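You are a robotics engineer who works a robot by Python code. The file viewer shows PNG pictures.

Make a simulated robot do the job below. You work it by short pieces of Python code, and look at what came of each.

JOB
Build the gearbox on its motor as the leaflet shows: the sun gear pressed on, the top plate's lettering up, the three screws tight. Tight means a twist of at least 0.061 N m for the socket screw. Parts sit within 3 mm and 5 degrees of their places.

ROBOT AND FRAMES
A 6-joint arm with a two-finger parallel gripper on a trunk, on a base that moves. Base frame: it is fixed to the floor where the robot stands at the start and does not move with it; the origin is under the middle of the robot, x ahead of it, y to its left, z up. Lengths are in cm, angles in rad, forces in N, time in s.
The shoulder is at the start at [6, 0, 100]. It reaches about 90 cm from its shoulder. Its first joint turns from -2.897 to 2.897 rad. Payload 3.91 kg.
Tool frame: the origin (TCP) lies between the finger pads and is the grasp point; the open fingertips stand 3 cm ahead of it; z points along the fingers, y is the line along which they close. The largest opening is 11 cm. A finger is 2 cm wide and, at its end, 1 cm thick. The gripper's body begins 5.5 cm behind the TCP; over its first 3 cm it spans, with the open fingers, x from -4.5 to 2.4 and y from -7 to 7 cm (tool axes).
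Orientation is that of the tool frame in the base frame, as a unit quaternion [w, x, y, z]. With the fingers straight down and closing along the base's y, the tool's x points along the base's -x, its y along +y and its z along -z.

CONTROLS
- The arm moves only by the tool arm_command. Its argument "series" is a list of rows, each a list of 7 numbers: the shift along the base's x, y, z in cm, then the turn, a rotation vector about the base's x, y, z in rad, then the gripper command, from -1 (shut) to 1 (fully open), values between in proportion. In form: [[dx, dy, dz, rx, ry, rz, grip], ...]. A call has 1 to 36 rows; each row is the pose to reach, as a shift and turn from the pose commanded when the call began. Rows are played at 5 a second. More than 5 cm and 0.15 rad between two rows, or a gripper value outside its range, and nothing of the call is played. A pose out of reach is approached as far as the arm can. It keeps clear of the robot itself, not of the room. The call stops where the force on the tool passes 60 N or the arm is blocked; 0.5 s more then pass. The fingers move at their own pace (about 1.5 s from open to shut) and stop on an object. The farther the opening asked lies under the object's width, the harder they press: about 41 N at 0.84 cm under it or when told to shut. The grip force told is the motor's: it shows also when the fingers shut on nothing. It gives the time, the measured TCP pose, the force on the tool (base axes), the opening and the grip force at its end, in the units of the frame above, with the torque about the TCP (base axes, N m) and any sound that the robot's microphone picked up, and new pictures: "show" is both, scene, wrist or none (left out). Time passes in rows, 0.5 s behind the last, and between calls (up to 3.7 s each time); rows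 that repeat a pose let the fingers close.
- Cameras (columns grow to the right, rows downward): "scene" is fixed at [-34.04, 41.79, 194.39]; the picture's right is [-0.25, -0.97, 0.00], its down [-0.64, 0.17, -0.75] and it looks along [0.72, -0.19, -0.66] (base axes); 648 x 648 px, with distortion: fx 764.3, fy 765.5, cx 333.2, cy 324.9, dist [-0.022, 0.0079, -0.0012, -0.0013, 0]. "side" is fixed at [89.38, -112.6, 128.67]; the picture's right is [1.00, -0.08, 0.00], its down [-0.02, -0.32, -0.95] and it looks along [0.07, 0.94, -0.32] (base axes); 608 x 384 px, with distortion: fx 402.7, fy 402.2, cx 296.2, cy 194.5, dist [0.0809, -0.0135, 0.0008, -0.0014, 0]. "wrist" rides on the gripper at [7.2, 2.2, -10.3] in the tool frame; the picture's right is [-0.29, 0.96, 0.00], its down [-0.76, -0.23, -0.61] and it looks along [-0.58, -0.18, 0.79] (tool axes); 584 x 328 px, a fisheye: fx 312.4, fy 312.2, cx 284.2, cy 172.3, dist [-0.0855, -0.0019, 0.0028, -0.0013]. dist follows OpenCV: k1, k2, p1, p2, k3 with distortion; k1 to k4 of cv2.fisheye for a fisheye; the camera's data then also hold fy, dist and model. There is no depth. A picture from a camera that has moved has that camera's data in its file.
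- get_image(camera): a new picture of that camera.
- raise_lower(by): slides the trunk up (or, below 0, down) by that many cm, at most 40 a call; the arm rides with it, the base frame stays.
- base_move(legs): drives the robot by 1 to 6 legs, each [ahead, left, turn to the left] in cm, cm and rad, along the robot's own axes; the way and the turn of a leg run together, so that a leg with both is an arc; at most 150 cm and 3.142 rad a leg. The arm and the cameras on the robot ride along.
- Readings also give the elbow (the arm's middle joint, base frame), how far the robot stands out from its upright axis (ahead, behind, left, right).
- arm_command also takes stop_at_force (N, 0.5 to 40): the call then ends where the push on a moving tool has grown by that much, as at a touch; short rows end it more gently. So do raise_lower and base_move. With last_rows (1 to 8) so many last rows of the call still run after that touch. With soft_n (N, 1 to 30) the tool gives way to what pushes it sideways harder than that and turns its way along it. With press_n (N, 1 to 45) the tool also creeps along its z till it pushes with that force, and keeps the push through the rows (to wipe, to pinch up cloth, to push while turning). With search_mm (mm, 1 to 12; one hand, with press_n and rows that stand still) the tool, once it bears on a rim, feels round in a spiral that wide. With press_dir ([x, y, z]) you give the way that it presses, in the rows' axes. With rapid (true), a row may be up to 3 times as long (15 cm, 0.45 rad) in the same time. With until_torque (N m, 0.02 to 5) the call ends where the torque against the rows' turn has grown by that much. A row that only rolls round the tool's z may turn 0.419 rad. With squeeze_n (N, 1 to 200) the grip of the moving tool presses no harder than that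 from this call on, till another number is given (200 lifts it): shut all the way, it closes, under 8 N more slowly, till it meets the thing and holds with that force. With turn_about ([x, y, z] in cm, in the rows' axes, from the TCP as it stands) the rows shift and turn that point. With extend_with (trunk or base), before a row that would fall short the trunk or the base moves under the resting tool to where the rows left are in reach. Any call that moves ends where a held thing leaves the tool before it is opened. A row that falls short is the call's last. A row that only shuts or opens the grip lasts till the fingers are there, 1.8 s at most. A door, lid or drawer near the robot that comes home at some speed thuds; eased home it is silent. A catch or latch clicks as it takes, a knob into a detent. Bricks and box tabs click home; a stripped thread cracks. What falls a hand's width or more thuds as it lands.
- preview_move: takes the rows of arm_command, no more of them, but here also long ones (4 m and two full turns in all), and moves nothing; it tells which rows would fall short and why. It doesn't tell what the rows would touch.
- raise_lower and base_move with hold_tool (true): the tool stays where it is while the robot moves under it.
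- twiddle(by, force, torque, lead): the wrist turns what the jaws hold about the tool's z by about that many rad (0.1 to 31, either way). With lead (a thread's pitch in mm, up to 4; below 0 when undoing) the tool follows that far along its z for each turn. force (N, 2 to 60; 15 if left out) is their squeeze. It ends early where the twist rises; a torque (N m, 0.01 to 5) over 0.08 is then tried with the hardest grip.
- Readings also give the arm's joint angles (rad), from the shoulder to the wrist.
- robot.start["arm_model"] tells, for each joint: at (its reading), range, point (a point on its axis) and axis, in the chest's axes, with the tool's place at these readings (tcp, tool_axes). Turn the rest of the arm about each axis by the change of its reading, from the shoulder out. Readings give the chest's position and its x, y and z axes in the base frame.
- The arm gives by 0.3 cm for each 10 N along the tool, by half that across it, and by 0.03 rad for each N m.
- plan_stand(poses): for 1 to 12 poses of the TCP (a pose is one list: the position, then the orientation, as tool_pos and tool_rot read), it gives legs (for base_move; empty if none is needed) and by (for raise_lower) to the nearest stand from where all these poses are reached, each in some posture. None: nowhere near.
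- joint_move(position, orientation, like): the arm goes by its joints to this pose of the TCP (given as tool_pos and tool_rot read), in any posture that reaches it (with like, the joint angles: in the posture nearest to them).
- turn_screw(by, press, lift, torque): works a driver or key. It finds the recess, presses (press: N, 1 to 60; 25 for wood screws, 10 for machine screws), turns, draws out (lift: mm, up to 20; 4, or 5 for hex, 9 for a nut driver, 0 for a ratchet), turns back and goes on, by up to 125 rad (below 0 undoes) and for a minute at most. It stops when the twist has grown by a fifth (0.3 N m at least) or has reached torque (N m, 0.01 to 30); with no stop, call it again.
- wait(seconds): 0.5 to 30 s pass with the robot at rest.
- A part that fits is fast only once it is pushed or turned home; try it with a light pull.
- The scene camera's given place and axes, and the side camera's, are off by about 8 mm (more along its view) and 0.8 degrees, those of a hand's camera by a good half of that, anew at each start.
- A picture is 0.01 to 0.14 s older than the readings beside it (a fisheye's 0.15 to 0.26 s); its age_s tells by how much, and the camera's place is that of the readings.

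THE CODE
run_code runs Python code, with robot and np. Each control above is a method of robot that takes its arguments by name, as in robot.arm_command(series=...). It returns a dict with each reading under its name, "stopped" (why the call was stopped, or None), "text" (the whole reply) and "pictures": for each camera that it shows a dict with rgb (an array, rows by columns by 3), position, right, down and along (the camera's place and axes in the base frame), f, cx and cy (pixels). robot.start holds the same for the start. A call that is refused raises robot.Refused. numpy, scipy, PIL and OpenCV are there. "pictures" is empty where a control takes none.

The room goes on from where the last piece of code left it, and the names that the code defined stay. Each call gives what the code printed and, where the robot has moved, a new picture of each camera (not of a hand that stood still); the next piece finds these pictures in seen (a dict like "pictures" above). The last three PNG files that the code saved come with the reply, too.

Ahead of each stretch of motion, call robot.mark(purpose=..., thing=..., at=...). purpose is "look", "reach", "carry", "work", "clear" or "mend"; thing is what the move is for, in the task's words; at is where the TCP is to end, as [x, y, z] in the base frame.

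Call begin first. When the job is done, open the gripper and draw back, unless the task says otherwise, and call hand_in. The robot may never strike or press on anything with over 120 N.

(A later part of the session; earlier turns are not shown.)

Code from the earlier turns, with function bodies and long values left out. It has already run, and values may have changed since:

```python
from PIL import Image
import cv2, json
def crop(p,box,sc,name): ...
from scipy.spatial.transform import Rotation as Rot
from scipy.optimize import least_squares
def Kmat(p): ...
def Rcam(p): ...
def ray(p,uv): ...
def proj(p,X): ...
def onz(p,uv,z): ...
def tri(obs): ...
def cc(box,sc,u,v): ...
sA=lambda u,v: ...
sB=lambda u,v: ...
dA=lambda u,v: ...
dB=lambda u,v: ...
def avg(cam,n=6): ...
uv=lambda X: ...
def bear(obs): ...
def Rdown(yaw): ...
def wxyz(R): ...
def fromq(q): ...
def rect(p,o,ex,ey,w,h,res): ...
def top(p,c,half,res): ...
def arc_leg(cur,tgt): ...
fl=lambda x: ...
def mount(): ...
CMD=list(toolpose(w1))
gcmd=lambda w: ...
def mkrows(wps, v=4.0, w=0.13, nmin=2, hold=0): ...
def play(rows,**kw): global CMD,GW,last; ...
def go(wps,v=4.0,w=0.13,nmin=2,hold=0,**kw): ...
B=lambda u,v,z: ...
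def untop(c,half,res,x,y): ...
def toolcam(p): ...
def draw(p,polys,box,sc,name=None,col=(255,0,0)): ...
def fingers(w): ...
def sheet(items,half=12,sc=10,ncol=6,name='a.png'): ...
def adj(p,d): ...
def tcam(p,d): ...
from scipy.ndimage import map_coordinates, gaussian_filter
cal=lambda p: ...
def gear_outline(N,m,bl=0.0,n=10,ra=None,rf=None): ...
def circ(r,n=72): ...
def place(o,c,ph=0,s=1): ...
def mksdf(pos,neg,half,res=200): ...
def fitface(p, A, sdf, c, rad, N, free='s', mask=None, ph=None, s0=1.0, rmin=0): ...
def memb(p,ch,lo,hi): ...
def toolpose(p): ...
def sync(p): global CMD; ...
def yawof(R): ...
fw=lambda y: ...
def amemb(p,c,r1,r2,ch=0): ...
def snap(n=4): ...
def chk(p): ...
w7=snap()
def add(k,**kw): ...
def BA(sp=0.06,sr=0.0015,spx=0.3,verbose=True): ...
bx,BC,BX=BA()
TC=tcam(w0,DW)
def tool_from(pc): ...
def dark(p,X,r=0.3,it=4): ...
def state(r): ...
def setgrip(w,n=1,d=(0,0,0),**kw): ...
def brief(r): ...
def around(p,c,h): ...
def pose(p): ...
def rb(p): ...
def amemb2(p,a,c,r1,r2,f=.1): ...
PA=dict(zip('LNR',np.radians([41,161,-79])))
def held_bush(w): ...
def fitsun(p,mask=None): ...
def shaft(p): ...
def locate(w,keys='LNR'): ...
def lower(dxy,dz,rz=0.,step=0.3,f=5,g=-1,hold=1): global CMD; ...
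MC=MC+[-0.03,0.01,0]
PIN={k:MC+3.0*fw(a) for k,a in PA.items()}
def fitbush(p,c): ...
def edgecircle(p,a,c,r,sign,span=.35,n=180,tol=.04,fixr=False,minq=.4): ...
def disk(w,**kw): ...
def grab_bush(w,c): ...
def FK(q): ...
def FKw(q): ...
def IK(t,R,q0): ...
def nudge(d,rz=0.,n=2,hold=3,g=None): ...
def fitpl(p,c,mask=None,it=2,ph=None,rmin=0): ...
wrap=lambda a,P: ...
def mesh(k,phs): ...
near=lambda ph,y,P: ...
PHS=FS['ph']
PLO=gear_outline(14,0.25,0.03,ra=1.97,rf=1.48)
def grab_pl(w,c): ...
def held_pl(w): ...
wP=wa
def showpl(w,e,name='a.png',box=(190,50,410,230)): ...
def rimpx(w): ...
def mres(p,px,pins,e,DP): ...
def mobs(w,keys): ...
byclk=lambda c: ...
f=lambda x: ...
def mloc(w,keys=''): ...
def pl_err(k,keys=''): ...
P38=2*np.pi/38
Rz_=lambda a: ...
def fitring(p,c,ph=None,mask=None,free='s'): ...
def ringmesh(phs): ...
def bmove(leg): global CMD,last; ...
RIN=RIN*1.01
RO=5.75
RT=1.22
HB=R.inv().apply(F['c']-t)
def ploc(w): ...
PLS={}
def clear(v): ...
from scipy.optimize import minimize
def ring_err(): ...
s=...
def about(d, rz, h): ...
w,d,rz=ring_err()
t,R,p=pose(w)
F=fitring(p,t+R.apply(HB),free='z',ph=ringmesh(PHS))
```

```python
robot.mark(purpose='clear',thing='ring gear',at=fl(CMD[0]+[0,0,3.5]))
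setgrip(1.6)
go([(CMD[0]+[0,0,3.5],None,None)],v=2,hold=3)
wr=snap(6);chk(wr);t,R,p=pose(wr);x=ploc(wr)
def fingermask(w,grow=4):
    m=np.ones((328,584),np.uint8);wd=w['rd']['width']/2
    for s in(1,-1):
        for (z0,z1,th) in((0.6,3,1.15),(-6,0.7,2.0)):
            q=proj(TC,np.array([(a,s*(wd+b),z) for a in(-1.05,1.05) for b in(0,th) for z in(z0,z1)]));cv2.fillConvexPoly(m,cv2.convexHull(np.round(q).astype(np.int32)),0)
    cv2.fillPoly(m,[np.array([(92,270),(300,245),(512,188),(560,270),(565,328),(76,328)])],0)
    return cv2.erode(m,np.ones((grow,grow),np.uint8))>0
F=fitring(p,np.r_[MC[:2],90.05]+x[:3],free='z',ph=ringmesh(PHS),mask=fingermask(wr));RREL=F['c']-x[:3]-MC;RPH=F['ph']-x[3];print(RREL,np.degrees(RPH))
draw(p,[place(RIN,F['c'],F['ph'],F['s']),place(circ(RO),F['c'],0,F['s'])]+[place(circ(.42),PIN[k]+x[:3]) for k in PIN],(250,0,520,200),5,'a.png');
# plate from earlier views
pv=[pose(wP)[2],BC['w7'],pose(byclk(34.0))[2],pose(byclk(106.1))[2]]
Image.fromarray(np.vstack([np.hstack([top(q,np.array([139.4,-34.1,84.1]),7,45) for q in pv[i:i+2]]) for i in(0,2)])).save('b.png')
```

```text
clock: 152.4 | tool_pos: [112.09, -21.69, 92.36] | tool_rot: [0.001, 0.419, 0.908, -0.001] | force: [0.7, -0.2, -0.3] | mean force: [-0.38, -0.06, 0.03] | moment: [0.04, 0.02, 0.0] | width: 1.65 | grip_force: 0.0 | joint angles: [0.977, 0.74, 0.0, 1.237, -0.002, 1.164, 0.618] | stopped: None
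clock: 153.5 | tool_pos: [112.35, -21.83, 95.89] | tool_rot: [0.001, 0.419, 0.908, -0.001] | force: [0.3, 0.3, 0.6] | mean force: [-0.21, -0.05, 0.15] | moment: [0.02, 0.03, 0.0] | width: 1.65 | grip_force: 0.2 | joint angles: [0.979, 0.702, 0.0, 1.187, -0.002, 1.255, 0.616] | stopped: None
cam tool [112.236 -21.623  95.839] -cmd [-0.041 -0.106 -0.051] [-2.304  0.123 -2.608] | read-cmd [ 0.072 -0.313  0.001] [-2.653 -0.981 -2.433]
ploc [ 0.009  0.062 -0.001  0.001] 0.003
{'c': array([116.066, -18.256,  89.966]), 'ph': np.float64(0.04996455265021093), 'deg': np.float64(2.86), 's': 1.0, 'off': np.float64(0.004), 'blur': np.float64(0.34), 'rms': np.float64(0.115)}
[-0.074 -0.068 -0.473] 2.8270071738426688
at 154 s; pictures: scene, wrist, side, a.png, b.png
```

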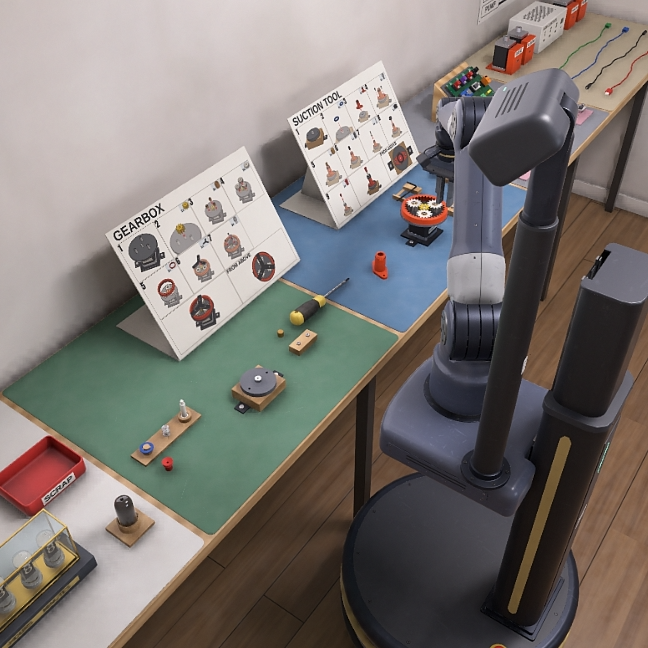

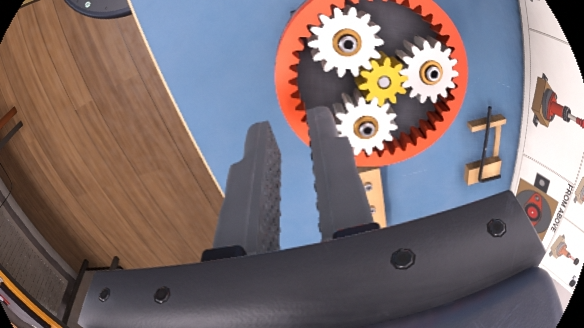

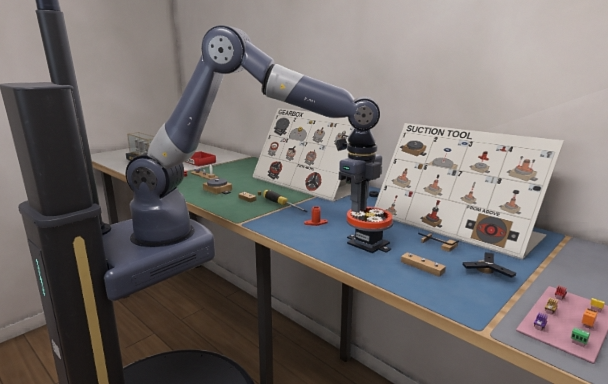

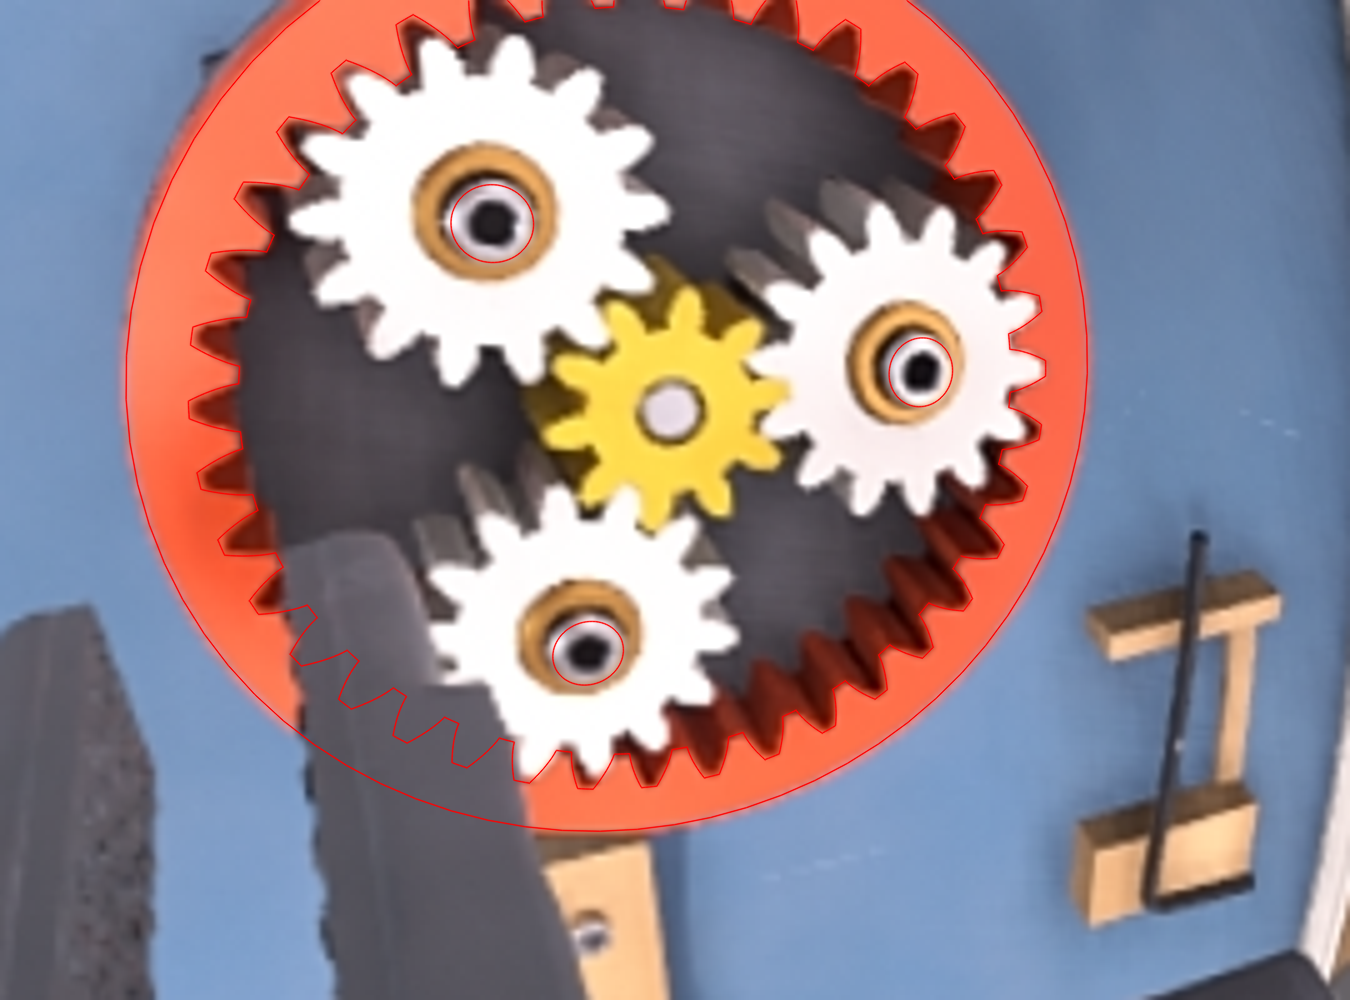

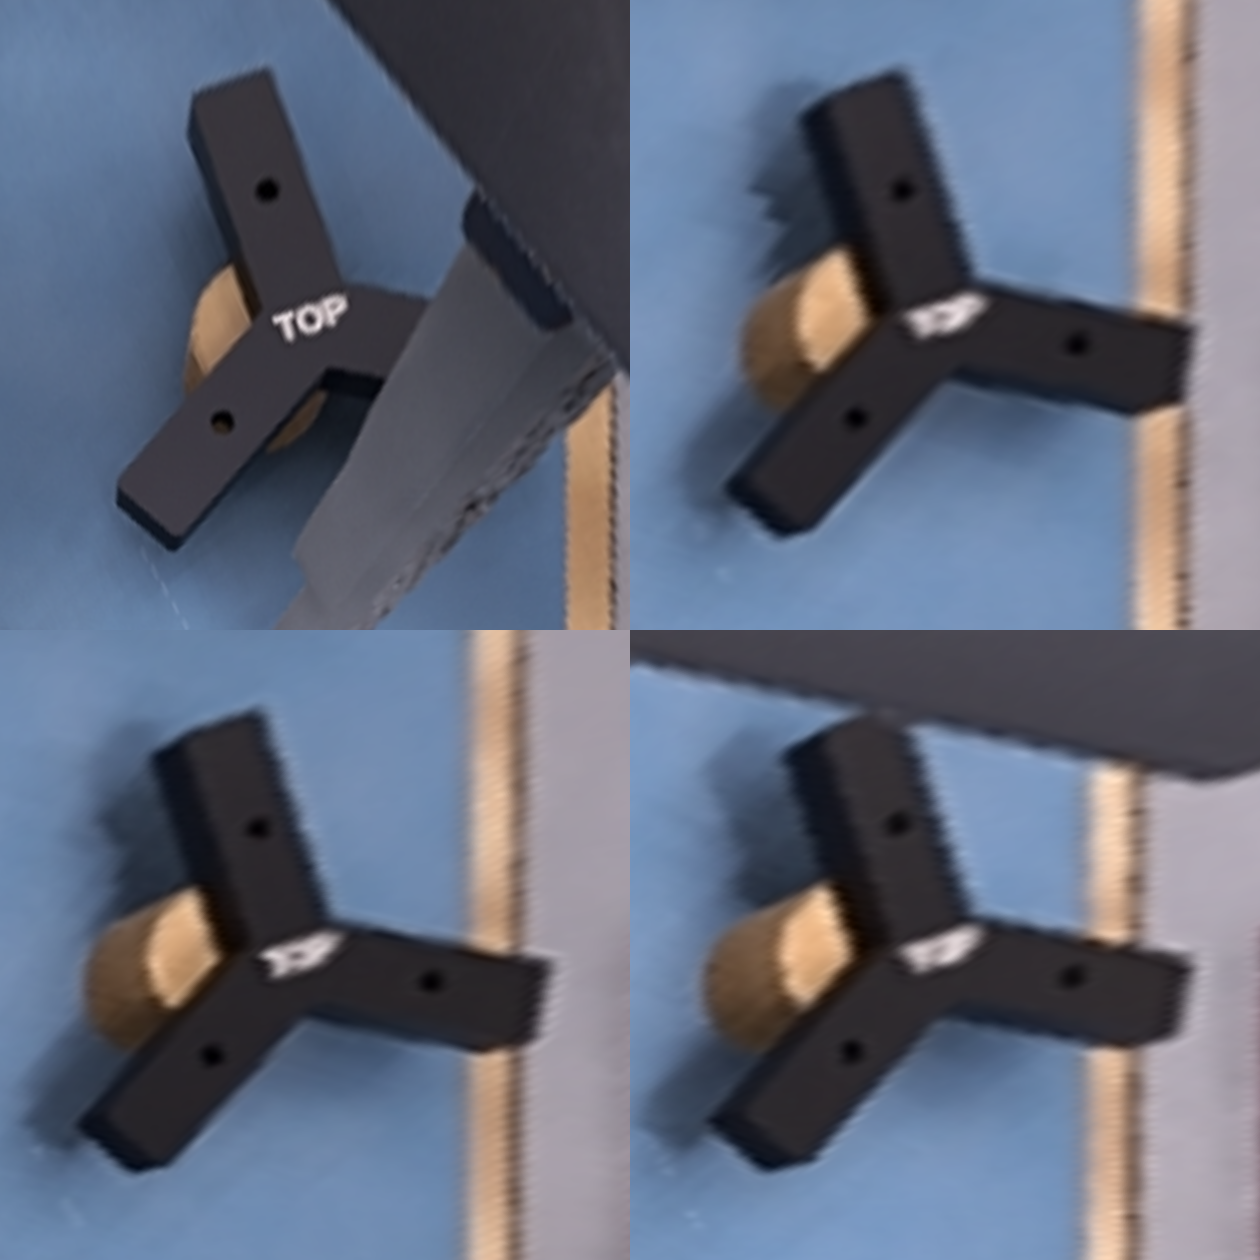

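```python
PC=np.array([139.33,-34.05,84.1]);PY=np.radians(60.0);G=PC+3.0*fw(PY)+[0,0,2.5]
robot.mark(purpose='reach',thing='top plate',at=fl(G))
bmove([0.0,-31.0,0.0])
H=G+[0,0,3.5]
WP=[((CMD[0]+H)/2+[0,0,2.5],Rdown(np.radians(10)),3.4),(H+[0,0,2],Rdown(PY),3.4),(H,None,None)]
rows=mkrows(WP,v=4,hold=3);print(len(rows));pv=robot.preview_move(series=rows)['text'];print(pv);assert pv.startswith('every')
play(rows)
wa=snap(6);chk(wa);t,R,p=pose(wa)
def star(L=5.75,h=0.9):
    o=[]
    for a in np.radians([0,120,240]): o+=list(np.array([(h/3**.5,-h),(L,-h),(L,h)])@Rz_(a).T)
    return np.array(o+[o[0]])
STAR=star()
def fitplate(p,c,y,idx=(0,1,2)):
    q=[proj(p,dark(p,c+3*fw(y+i*2*np.pi/3),r=.5)) for i in idx]
    f=lambda x:np.concatenate([(onz(p,qq,x[2])-(x[:3]+3*fw(x[3]+i*2*np.pi/3)))[:2] for i,qq in zip(idx,q)]+[[(x[2]-c[2])*.15]])
    s=least_squares(f,np.r_[c,y]);print('plate',s.x[:3],np.degrees(s.x[3]),np.abs(s.fun).max().round(3));return s.x[:3],s.x[3]
c,y=fitplate(p,PC,PY)
def plate_polys(c,y,th=.5): return [place(STAR,c,y),place(STAR,c-[0,0,th],y)]+[place(circ(.25),c+3*fw(y+i*2*np.pi/3)) for i in range(3)]
draw(p,plate_polys(c,y),(160,0,400,170),5.5,'a.png');
```

```text
clock: 155.6
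tool_pos: [132.45, -43.86, 96.0]
tool_rot: [0.0, 0.417, 0.909, -0.001]
force: [0.2, 0.0, 0.0]
moment: [-0.01, 0.02, 0.0]
width: 1.65
grip_force: 0.1
joint angles: [0.979, 0.7, 0.0, 1.187, -0.002, 1.253, 0.616]
elbow: [102.56, -36.85, 129.7]
trunk travel left (down, up): [-44.0, 15.0]
robot x, y, heading: [77.67, -35.55, 0.736]
stands out: [40.8, 29.6, 29.6, 48.7]
chest position: [77.39, -35.27, 99.96]
chest axes: [[0.7422, 0.6702, -0.0004], [-0.6702, 0.7422, 0.0002], [0.0005, 0.0001, 1.0]]
[ 35.403 -77.329]
cam tool [132.384 -43.918  95.98 ] -cmd [-0.033 -0.029 -0.01 ] [-2.895  0.957  1.137] | read-cmd [0.033 0.029 0.01 ] [-1.817  0.836  2.037]
23
every row is in reach
clock: 160.3 | tool_pos: [141.08, -31.61, 90.14] | tool_rot: [-0.001, -0.5, 0.866, 0.002] | force: [-0.2, -0.5, 0.1] | mean force: [0.03, -0.04, -0.21] | moment: [0.01, -0.02, 0.06] | width: 3.44 | grip_force: 0.0 | joint angles: [0.74, 0.958, 0.0, 0.913, 0.002, 1.272, -1.054] | stopped: None
cam tool [141.22  -31.57   90.064] -cmd [ 0.39  -0.118 -0.036] [0.938 2.367 0.184] | read-cmd [ 0.25  -0.158  0.04 ] [2.464 3.732 0.025]
plate [139.337 -34.288  84.44 ] 58.85754912779231 0.077
at 160 s; pictures: scene, wrist, side, a.png
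```

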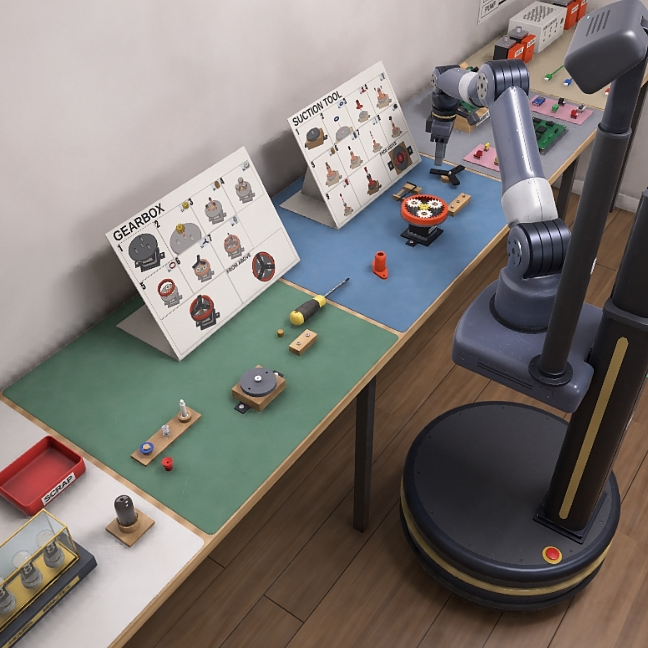

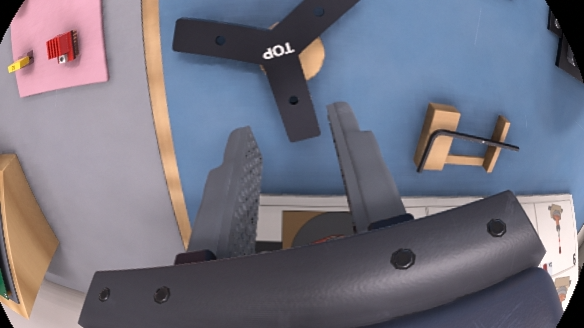

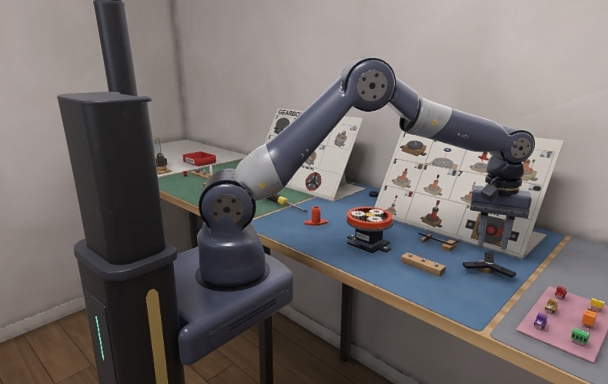

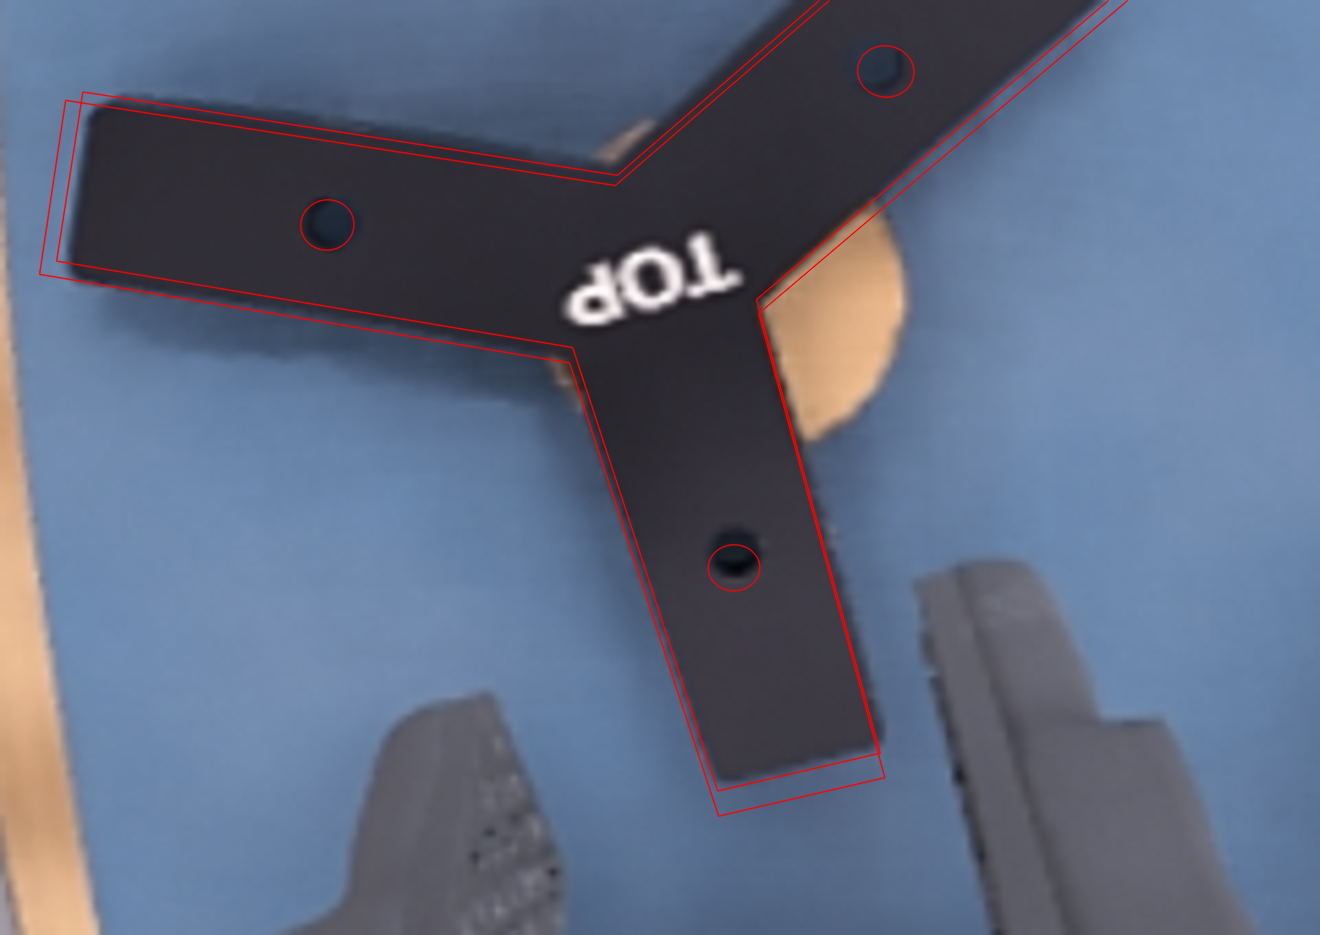

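```python
def hole(p,X,r=.45,it=5):
    g=p['rgb'][...,0].astype(float);X=np.array(X,float)
    a=np.linspace(-r,r,41);gx,gy=np.meshgrid(a,a);k=gx**2+gy**2<r*r;o=np.c_[gx[k],gy[k]]
    for _ in range(it):
        v=map_coordinates(g,proj(p,place(o,X))[:,::-1].T,order=1);hi=np.percentile(v,70)
        w=np.clip((hi*.92-v)/(hi*.2),0,1);X[:2]+=w@o/w.sum()
    return X
def silfit(ps,c,y,dims=None):
    # silhouette edges of the star in several views; per-view xy shifts
    dm=np.array([5.62,.97,.5]) if dims is None else np.array(dims);n=len(ps);x=np.r_[c,y,dm,np.zeros(2*n)]
    def edges(x,i,p):
        st=place(star(x[4],x[5]),x[:3]+np.r_[x[7+2*i:9+2*i],0],x[3]);Pp=[];Nn=[]
        for a,b in zip(st[:-1],st[1:]):
            d=b-a;L=np.linalg.norm(d);nr=np.array([d[1],-d[0],0])/L
            for f in np.linspace(.15,.85,10 if L>3 else 5): Pp.append(a+f*d);Nn.append(nr)
        Pp,Nn=np.array(Pp),np.array(Nn);Pp[((p['position']-Pp)*Nn).sum(1)>0,2]-=x[6];return Pp,Nn
    for span in(.4,.2,.2):
        Q=[]
        for i,p in enumerate(ps):
            Pp,Nn=edges(x,i,p);s=np.linspace(-span,span,41);q=proj(p,(Pp[:,None]+Nn[:,None]*s[None,:,None]).reshape(-1,3))
            v=map_coordinates(p['rgb'].astype(float).mean(2),q[:,::-1].T,order=1,cval=np.nan).reshape(-1,41);ok=np.isfinite(v).all(1);v=np.nan_to_num(v)
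            g=gaussian_filter(v,(0,3),order=(0,1));j=g.argmax(1);ok&=(j>1)&(j<39)&(v[:,-1]-v[:,0]>20);qq=q.reshape(-1,41,2)[np.arange(len(j)),j]
            ok&=map_coordinates(fingermask(p).astype(float),qq[:,::-1].T,order=0)>0;Q.append((qq,ok))
        def f(x):
            r=[x[7:]/.1*.03,[x[7]*3,x[8]*3],(x[4:7]-dm)*(.01 if dims is None else 100)]
            for i,p in enumerate(ps):
                Pp,Nn=edges(x,i,p);qq,ok=Q[i];D=ray(p,qq);o=p['position'];X=o+D*((Pp[:,2]-o[2])/D[:,2])[:,None];r.append(((X-Pp)*Nn).sum(1)[ok])
            return np.concatenate(r)
        s=least_squares(f,x,loss='cauchy',f_scale=.03);x=s.x
    print('sil',x[:3],np.degrees(x[3]).round(2),x[4:],[int(q[1].sum()) for q in Q],np.median(np.abs(s.fun)).round(3));return x
x=silfit([p]+pv,PC,PY);c,y=x[:3],x[3];PD=x[4:7];STAR=star(*PD[:2])
hs=np.array([hole(p,c+3*fw(y+i*2*np.pi/3)) for i in range(3)]);print(hs.mean(0)-c,np.linalg.norm(hs-hs.mean(0),axis=1))
draw(p,plate_polys(c,y,PD[2]),(160,0,400,170),5.5,'a.png');
```

```text
Traceback (most recent call last):
  File "code65", line 32, in <module>
    x=silfit([p]+pv,PC,PY);c,y=x[:3],x[3];PD=x[4:7];STAR=star(*PD[:2])
             ~~~^~~
TypeError: can only concatenate list (not "str") to list
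at 160 s; pictures: none, as the robot has not moved
```

```python
pvs=[pose(wP)[2],pose(w7)[2],pose(byclk(34.0))[2],pose(byclk(78.7))[2]]
x=silfit([p]+pvs,PC,PY);c,y=x[:3],x[3];PD=x[4:7];STAR=star(*PD[:2])
hs=np.array([hole(p,c+3*fw(y+i*2*np.pi/3)) for i in range(3)]);print(hs.mean(0)-c,np.linalg.norm(hs-hs.mean(0),axis=1))
draw(p,plate_polys(c,y,PD[2]),(160,0,400,170),5.5,'a.png');
draw(pvs[3],plate_polys(c+np.r_[x[-2:],0],y,PD[2]),(410,90,540,230),7,'b.png');
```

```text
sil [139.371 -34.168  84.102] 59.69 [ 5.572  0.941  0.586  0.001 -0.125 -0.113  0.054  0.026  0.009 -0.366  0.122 -0.17   0.031] [63, 38, 72, 71, 27] 0.019
[-0.003 -0.113  0.   ] [2.962 2.987 3.011]
at 160 s; pictures: a.png, b.png
```

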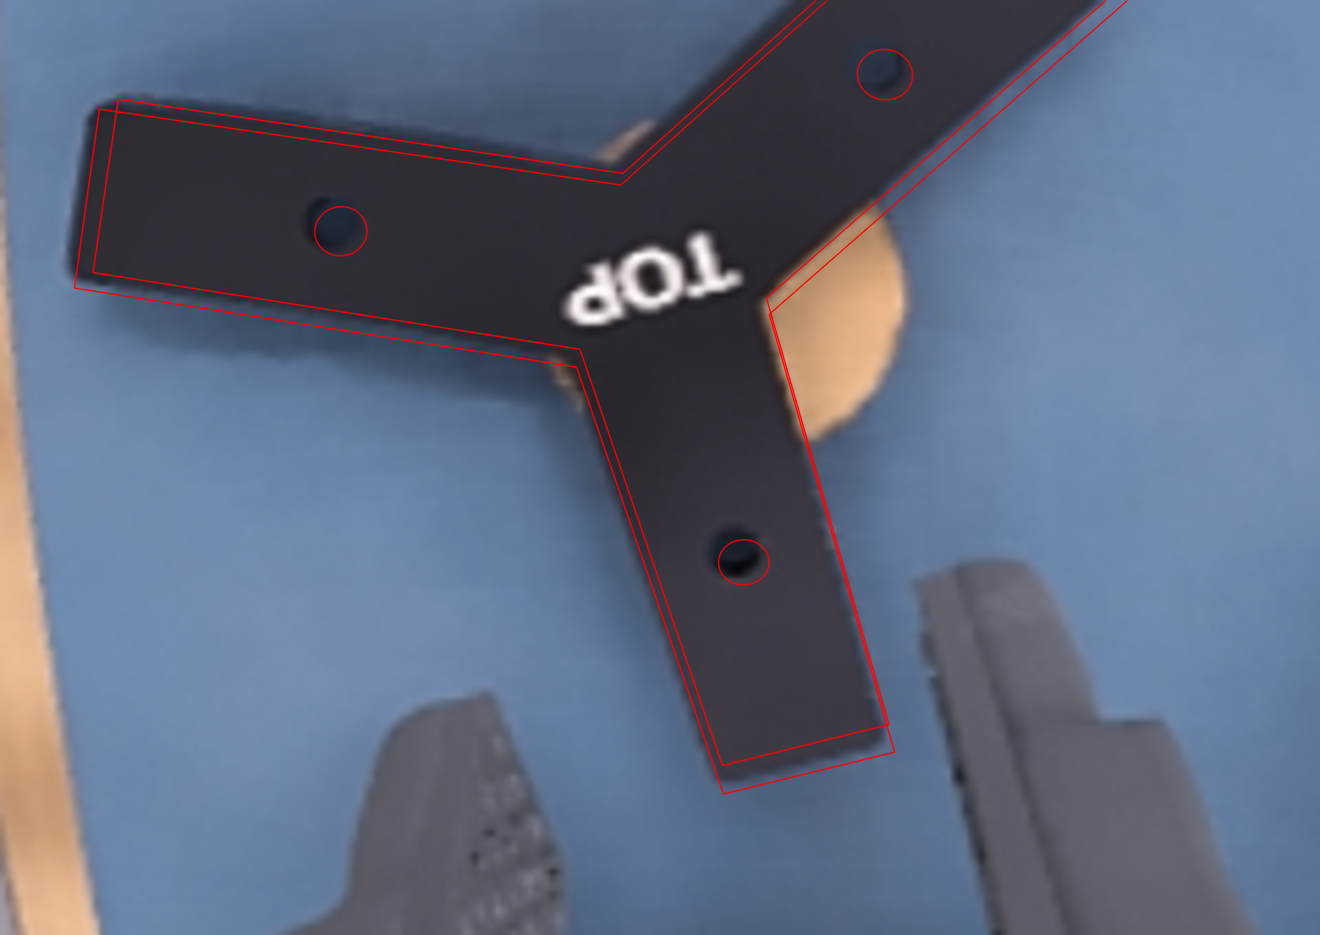

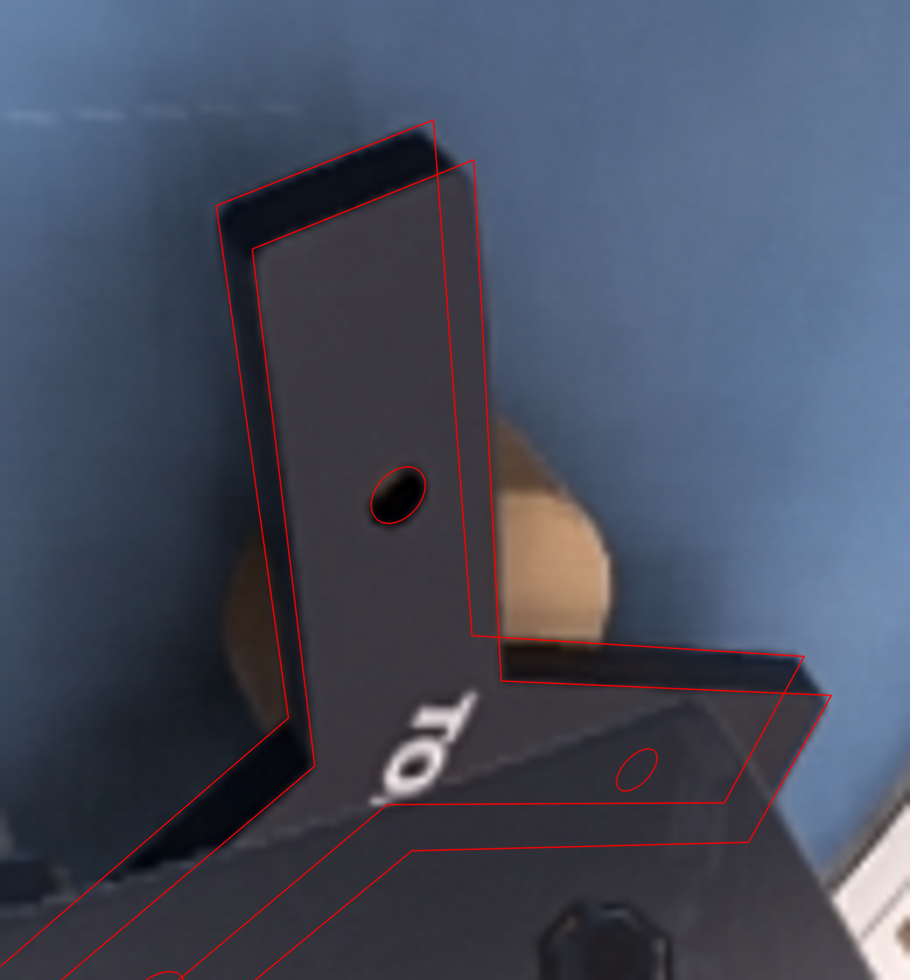

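```python
c=x[:3]+np.r_[x[7:9],0]
CMD[0]=CMD[0]+[0.2,-0.1,0];CMD[1]=Rot.from_rotvec([0,0.002,0])*CMD[1]
G=c+3.0*fw(y)+[0,0,2.48];d=G-(t+CMD[0])/2;print(d)
go([(CMD[0]+d*[1,1,.5],Rdown(y),None),(CMD[0]+d,None,None)],v=1.5,hold=3)
w=snap(4);chk(w);t,R,p=pose(w);x=silfit([p],c,y,PD);c,y=x[:3]+np.r_[x[7:9],0],x[3];h=R.inv().apply(c-t);print(h,np.degrees(y-yawof(R)),R.apply([0,0,1]))
assert abs(h[0]-3)<.35 and abs(h[1])<.35 and 2.35<h[2]<2.7
d=R.apply([0,h[1]*.7,(h[2]-2.48)*.7])
setgrip(0,n=5,d=d,squeeze_n=41)
wg=snap(6);t,R,p=pose(wg);x=silfit([p],c,y,PD);c,y=x[:3]+np.r_[x[7:9],0],x[3];HB=R.inv().apply(c-t);HP=y-yawof(R);Rg=R;print(HB,np.degrees(HP),R.apply([0,0,1]))
draw(p,plate_polys(c,y,PD[2]),(130,0,400,200),5,'a.png');
```

```text
[-0.204 -0.132 -3.519]
clock: 161.6 | tool_pos: [140.72, -31.76, 86.44] | tool_rot: [0.002, -0.5, 0.866, -0.002] | force: [0.4, 0.2, 0.0] | mean force: [0.04, -0.24, -0.01] | moment: [-0.02, 0.01, -0.01] | width: 3.44 | grip_force: 0.0 | joint angles: [0.744, 0.988, 0.0, 0.972, -0.002, 1.176, -1.056] | stopped: None
cam tool [140.822 -31.685  86.482] -cmd [-0.004 -0.001 -0.098] [-0.247 -5.455  5.084] | read-cmd [-0.106 -0.076 -0.141] [-1.479 -5.46   5.415]
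sil [139.418 -34.169  84.022] 59.73 [ 5.572  0.941  0.586 -0.    -0.   ] [62] 0.008
[ 2.8   -0.04   2.434] -0.2608358632121235 [ 0.005 -0.001 -1.   ]
clock: 163.2 | tool_pos: [140.7, -31.72, 86.46] | tool_rot: [0.001, -0.5, 0.866, -0.001] | force: [0.6, -0.7, 0.7] | mean force: [0.16, 0.2, 0.3] | moment: [-0.01, 0.0, 0.04] | width: 1.85 | grip_force: 40.5 | joint angles: [0.742, 0.988, 0.0, 0.97, -0.002, 1.178, -1.056] | stopped: None
sil [139.365 -34.147  84.006] 60.34 [ 5.572  0.941  0.586 -0.    -0.   ] [51] 0.008
[ 2.837 -0.022  2.474] 0.34588168515456946 [ 0.004 -0.001 -1.   ]
at 163 s; pictures: scene, wrist, side, a.png
```

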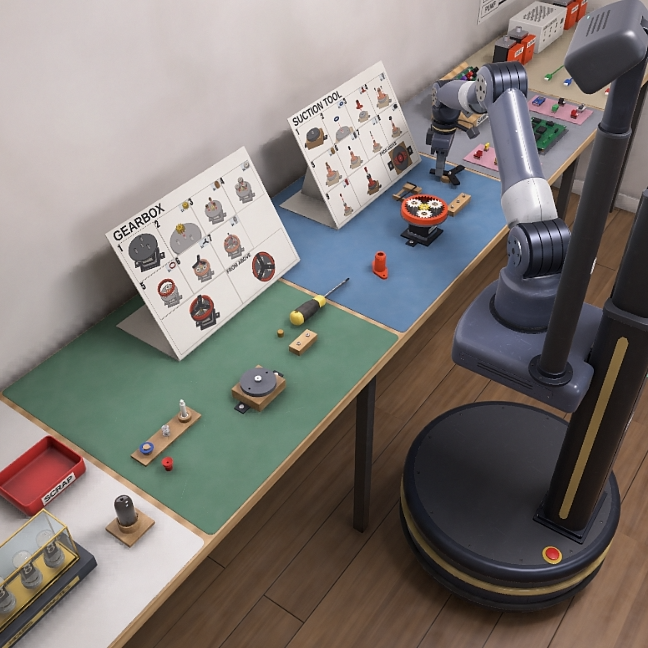

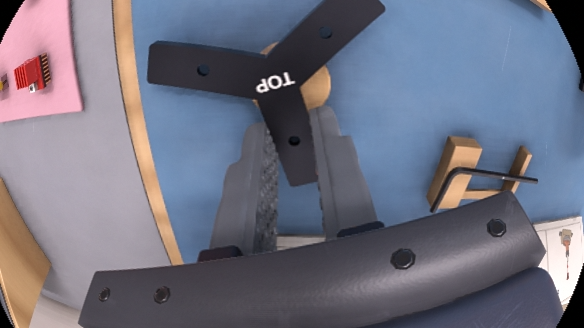

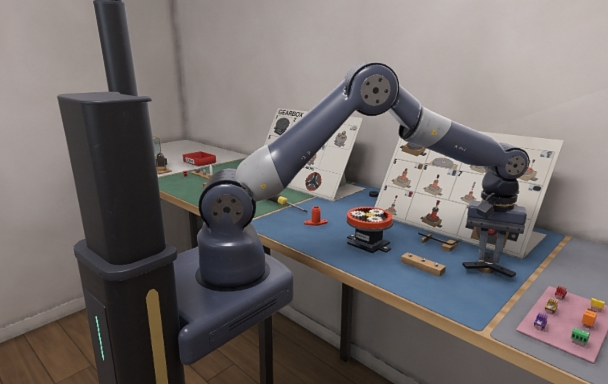

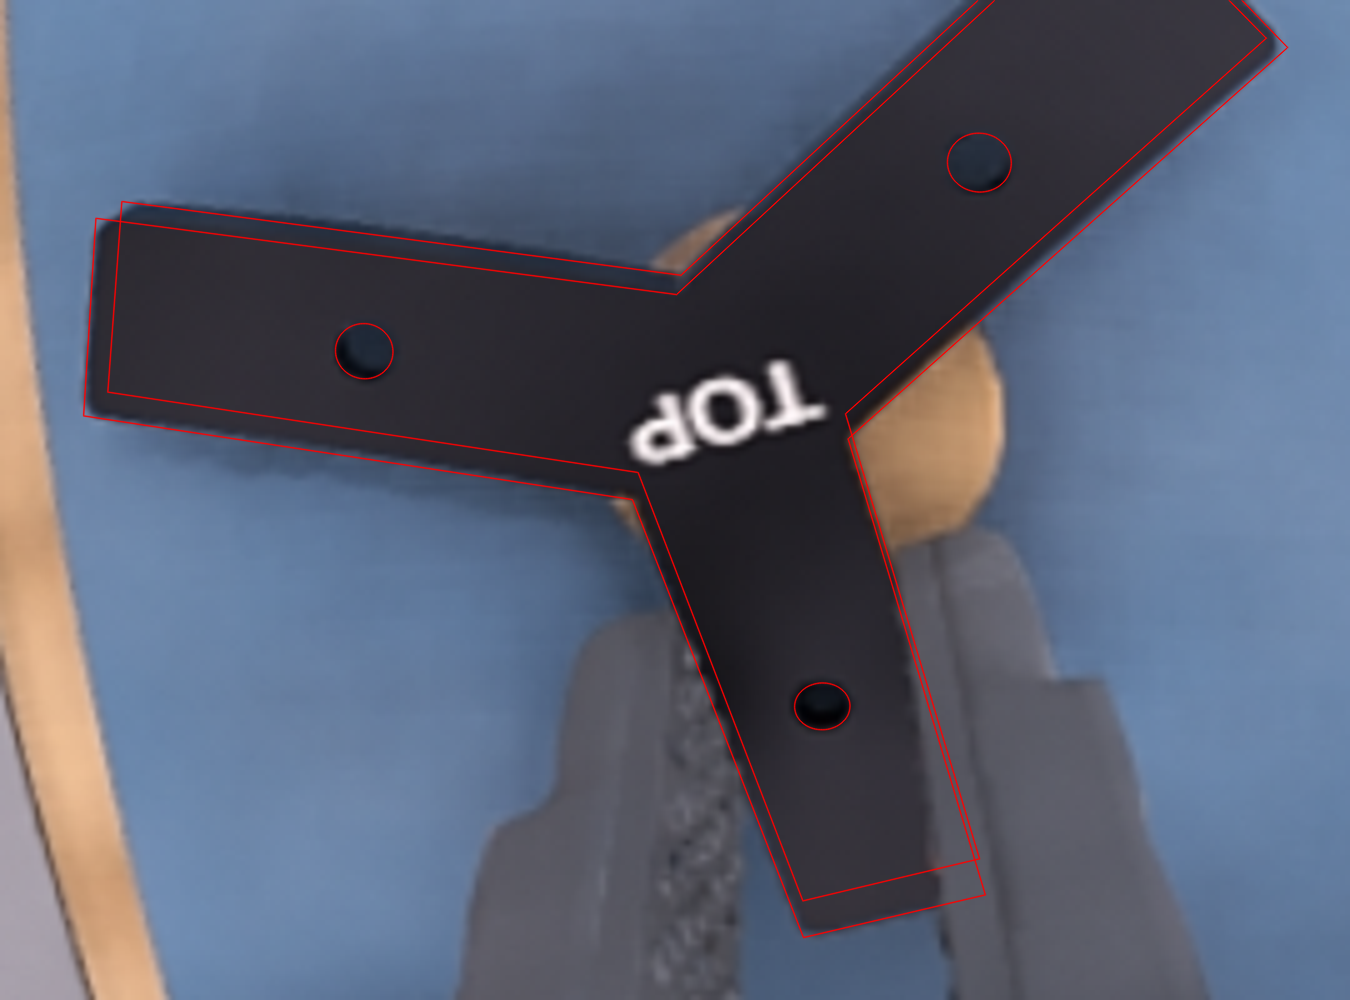

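```python
y=PA['L']-HP;T=MC+[-.03,0.02,.75]-Rdown(y).apply(HB+[0,0,PD[2]])
robot.mark(purpose='carry',thing='top plate',at=fl(T-[0,0,1.0]))
go([(CMD[0]+[0,0,3.5],None,None),(B(83,-106,95.5),None,None),(T+[0,0,1.5],Rdown(y),None),(T,None,None)],v=3.2,hold=4)
def rloc(w,pc=None):
    t,R,p=pose(w);m=fingermask(w).astype(np.uint8)
    if pc is not None:
        for dz in(0,.3,.6): cv2.fillPoly(m,[np.round(proj(p,place(star(5.7,1.08),pc[0]-[0,0,dz],pc[1]))).astype(np.int32)],0)
    F=fitring(p,MC+RREL,free='z',ph=RPH,mask=m>0);return np.r_[F['c']-MC-RREL,wrap(F['ph']-RPH,P38)]
def plate_err(show=True):
    w=snap();t,R,p=pose(w);pc=(t+R.apply(HB),yawof(R)+HP);x=rloc(w,pc);d=MC+x[:3]-(t+R.apply(HB+[0,0,PD[2]]));rz=PA['L']+x[3]-pc[1];print('e',x,'err',d,np.degrees(rz),R.apply([0,0,1]))
    draw(p,plate_polys(*pc,PD[2])+[place(RIN,MC+RREL+x[:3],RPH+x[3]),place(circ(RO),MC+RREL+x[:3])]+[place(circ(.42),PIN[k]+x[:3]) for k in PIN],(130,0,410,200),5,'a.png')
    return w,d,rz
w,d,rz=plate_err();chk(w)
```

```text
clock: 167.7 | tool_pos: [117.93, -16.21, 94.14] | tool_rot: [0.001, -0.347, 0.938, -0.003] | force: [0.8, -0.8, -0.5] | mean force: [-0.06, 0.22, -0.8] | moment: [0.02, -0.03, 0.02] | width: 1.85 | grip_force: 41.1 | joint angles: [0.339, 0.414, 0.0, 1.7, -0.007, 1.025, -0.312] | stopped: None
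{'c': array([116.07 , -18.275,  90.013]), 'ph': np.float64(0.04614979490881925), 'deg': np.float64(2.64), 's': 1.0, 'off': np.float64(-0.004), 'blur': np.float64(0.39), 'rms': np.float64(0.115)}
e [ 0.013  0.042  0.046 -0.003] err [ 0.235 -0.16  -0.553] -0.1662016189231292 [ 0.005 -0.004 -1.   ]
cam tool [118.135 -16.132  94.065] -cmd [-0.103  0.232 -0.185] [-2.651 -5.651  0.314] | read-cmd [-0.309  0.154 -0.11 ] [-4.931 -3.959 -0.901]
at 168 s; pictures: scene, wrist, side, a.png
```

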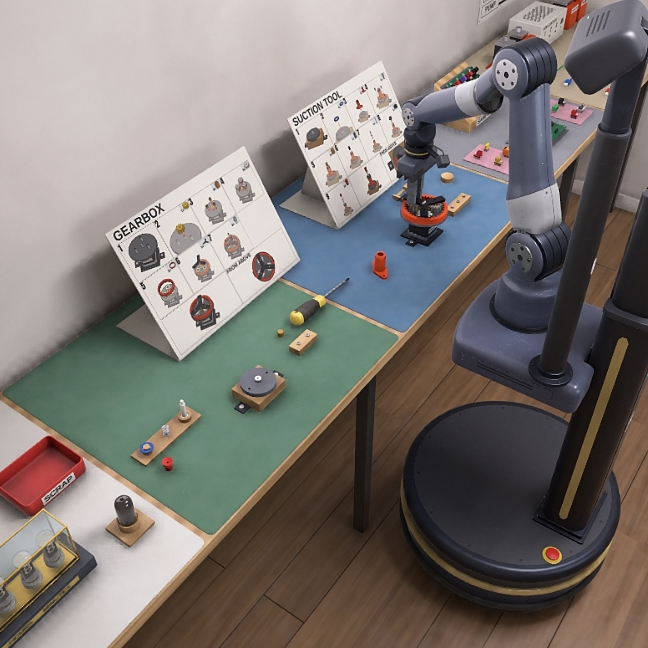

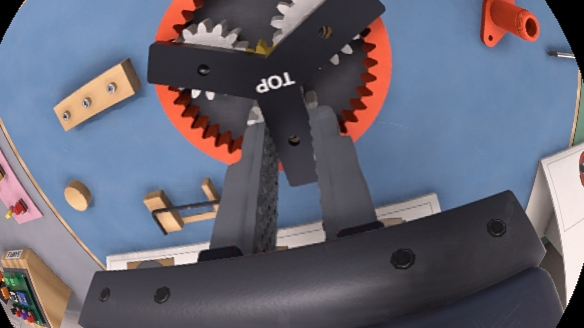

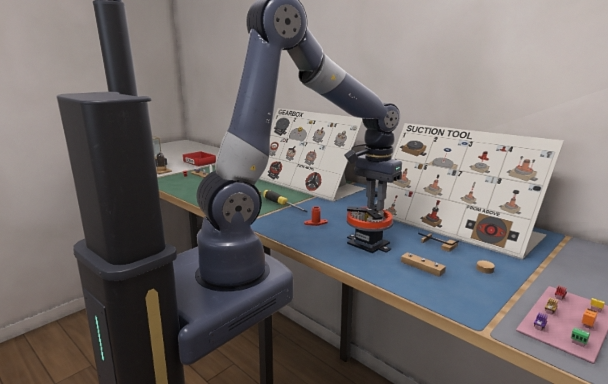

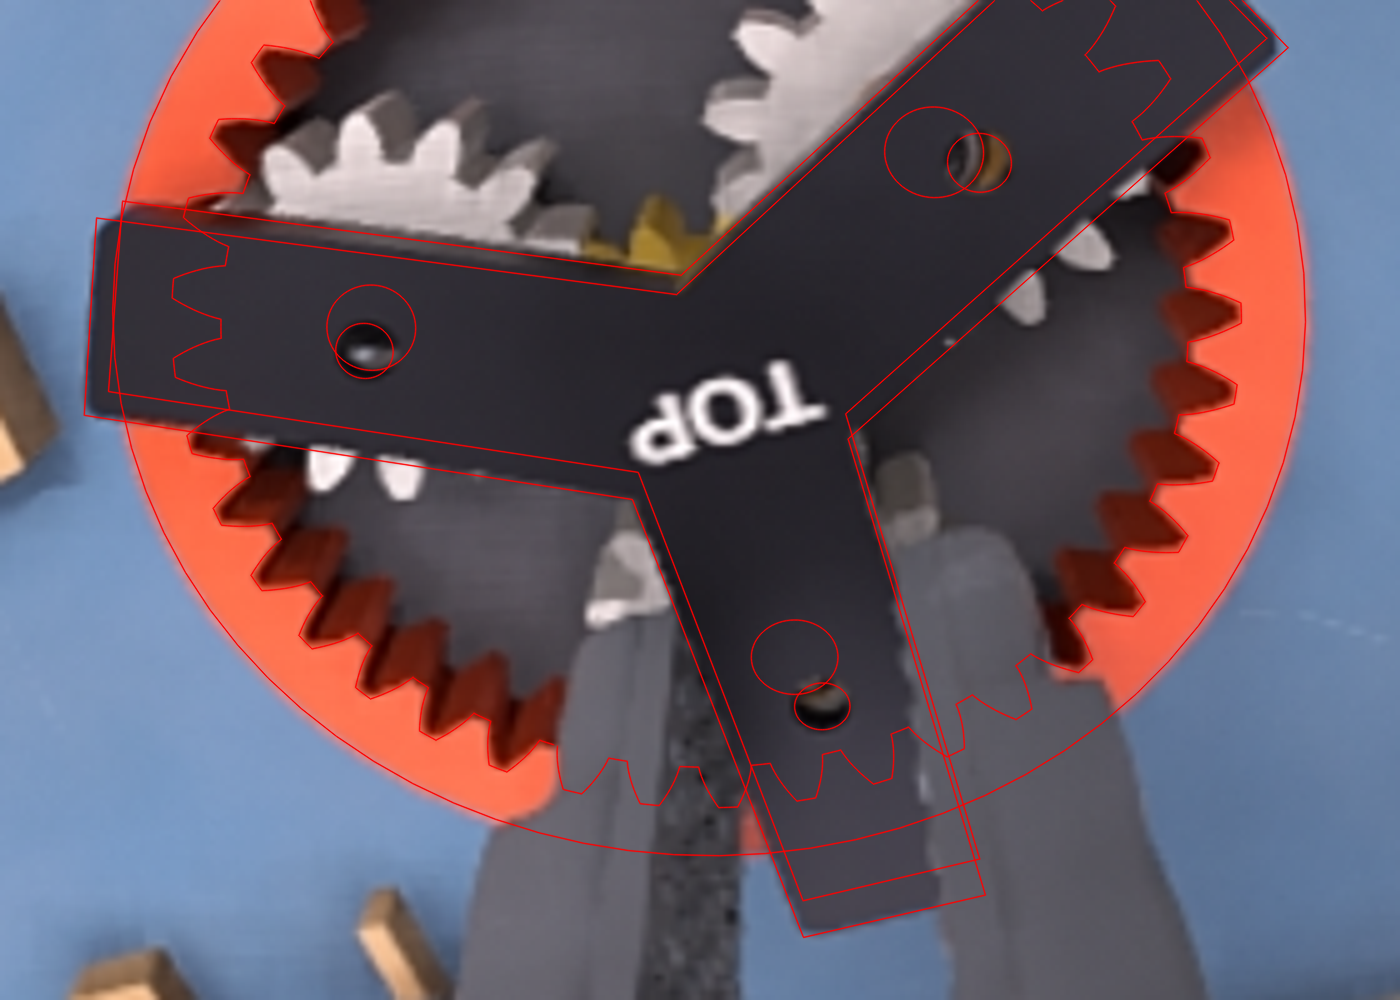

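```python
nudge(np.r_[d[:2]*.65,-.42],n=3)
w,d,rz=plate_err()
```

```text
clock: 169.0 | tool_pos: [118.31, -16.38, 93.66] | tool_rot: [0.002, -0.347, 0.938, -0.003] | force: [0.1, -0.4, 0.0] | mean force: [0.33, -0.12, -0.61] | moment: [0.0, -0.02, 0.02] | width: 1.85 | grip_force: 40.7 | joint angles: [0.346, 0.422, 0.0, 1.7, -0.007, 1.014, -0.319] | stopped: None
{'c': array([116.091, -18.278,  90.   ]), 'ph': np.float64(0.0475465841046695), 'deg': np.float64(2.72), 's': 1.0, 'off': np.float64(-0.005), 'blur': np.float64(0.39), 'rms': np.float64(0.107)}
e [ 0.035  0.039  0.033 -0.002] err [ 0.003  0.071 -0.156] -0.10615961739083007 [ 0.005 -0.004 -1.   ]
at 169 s; pictures: scene, wrist, side, a.png
```

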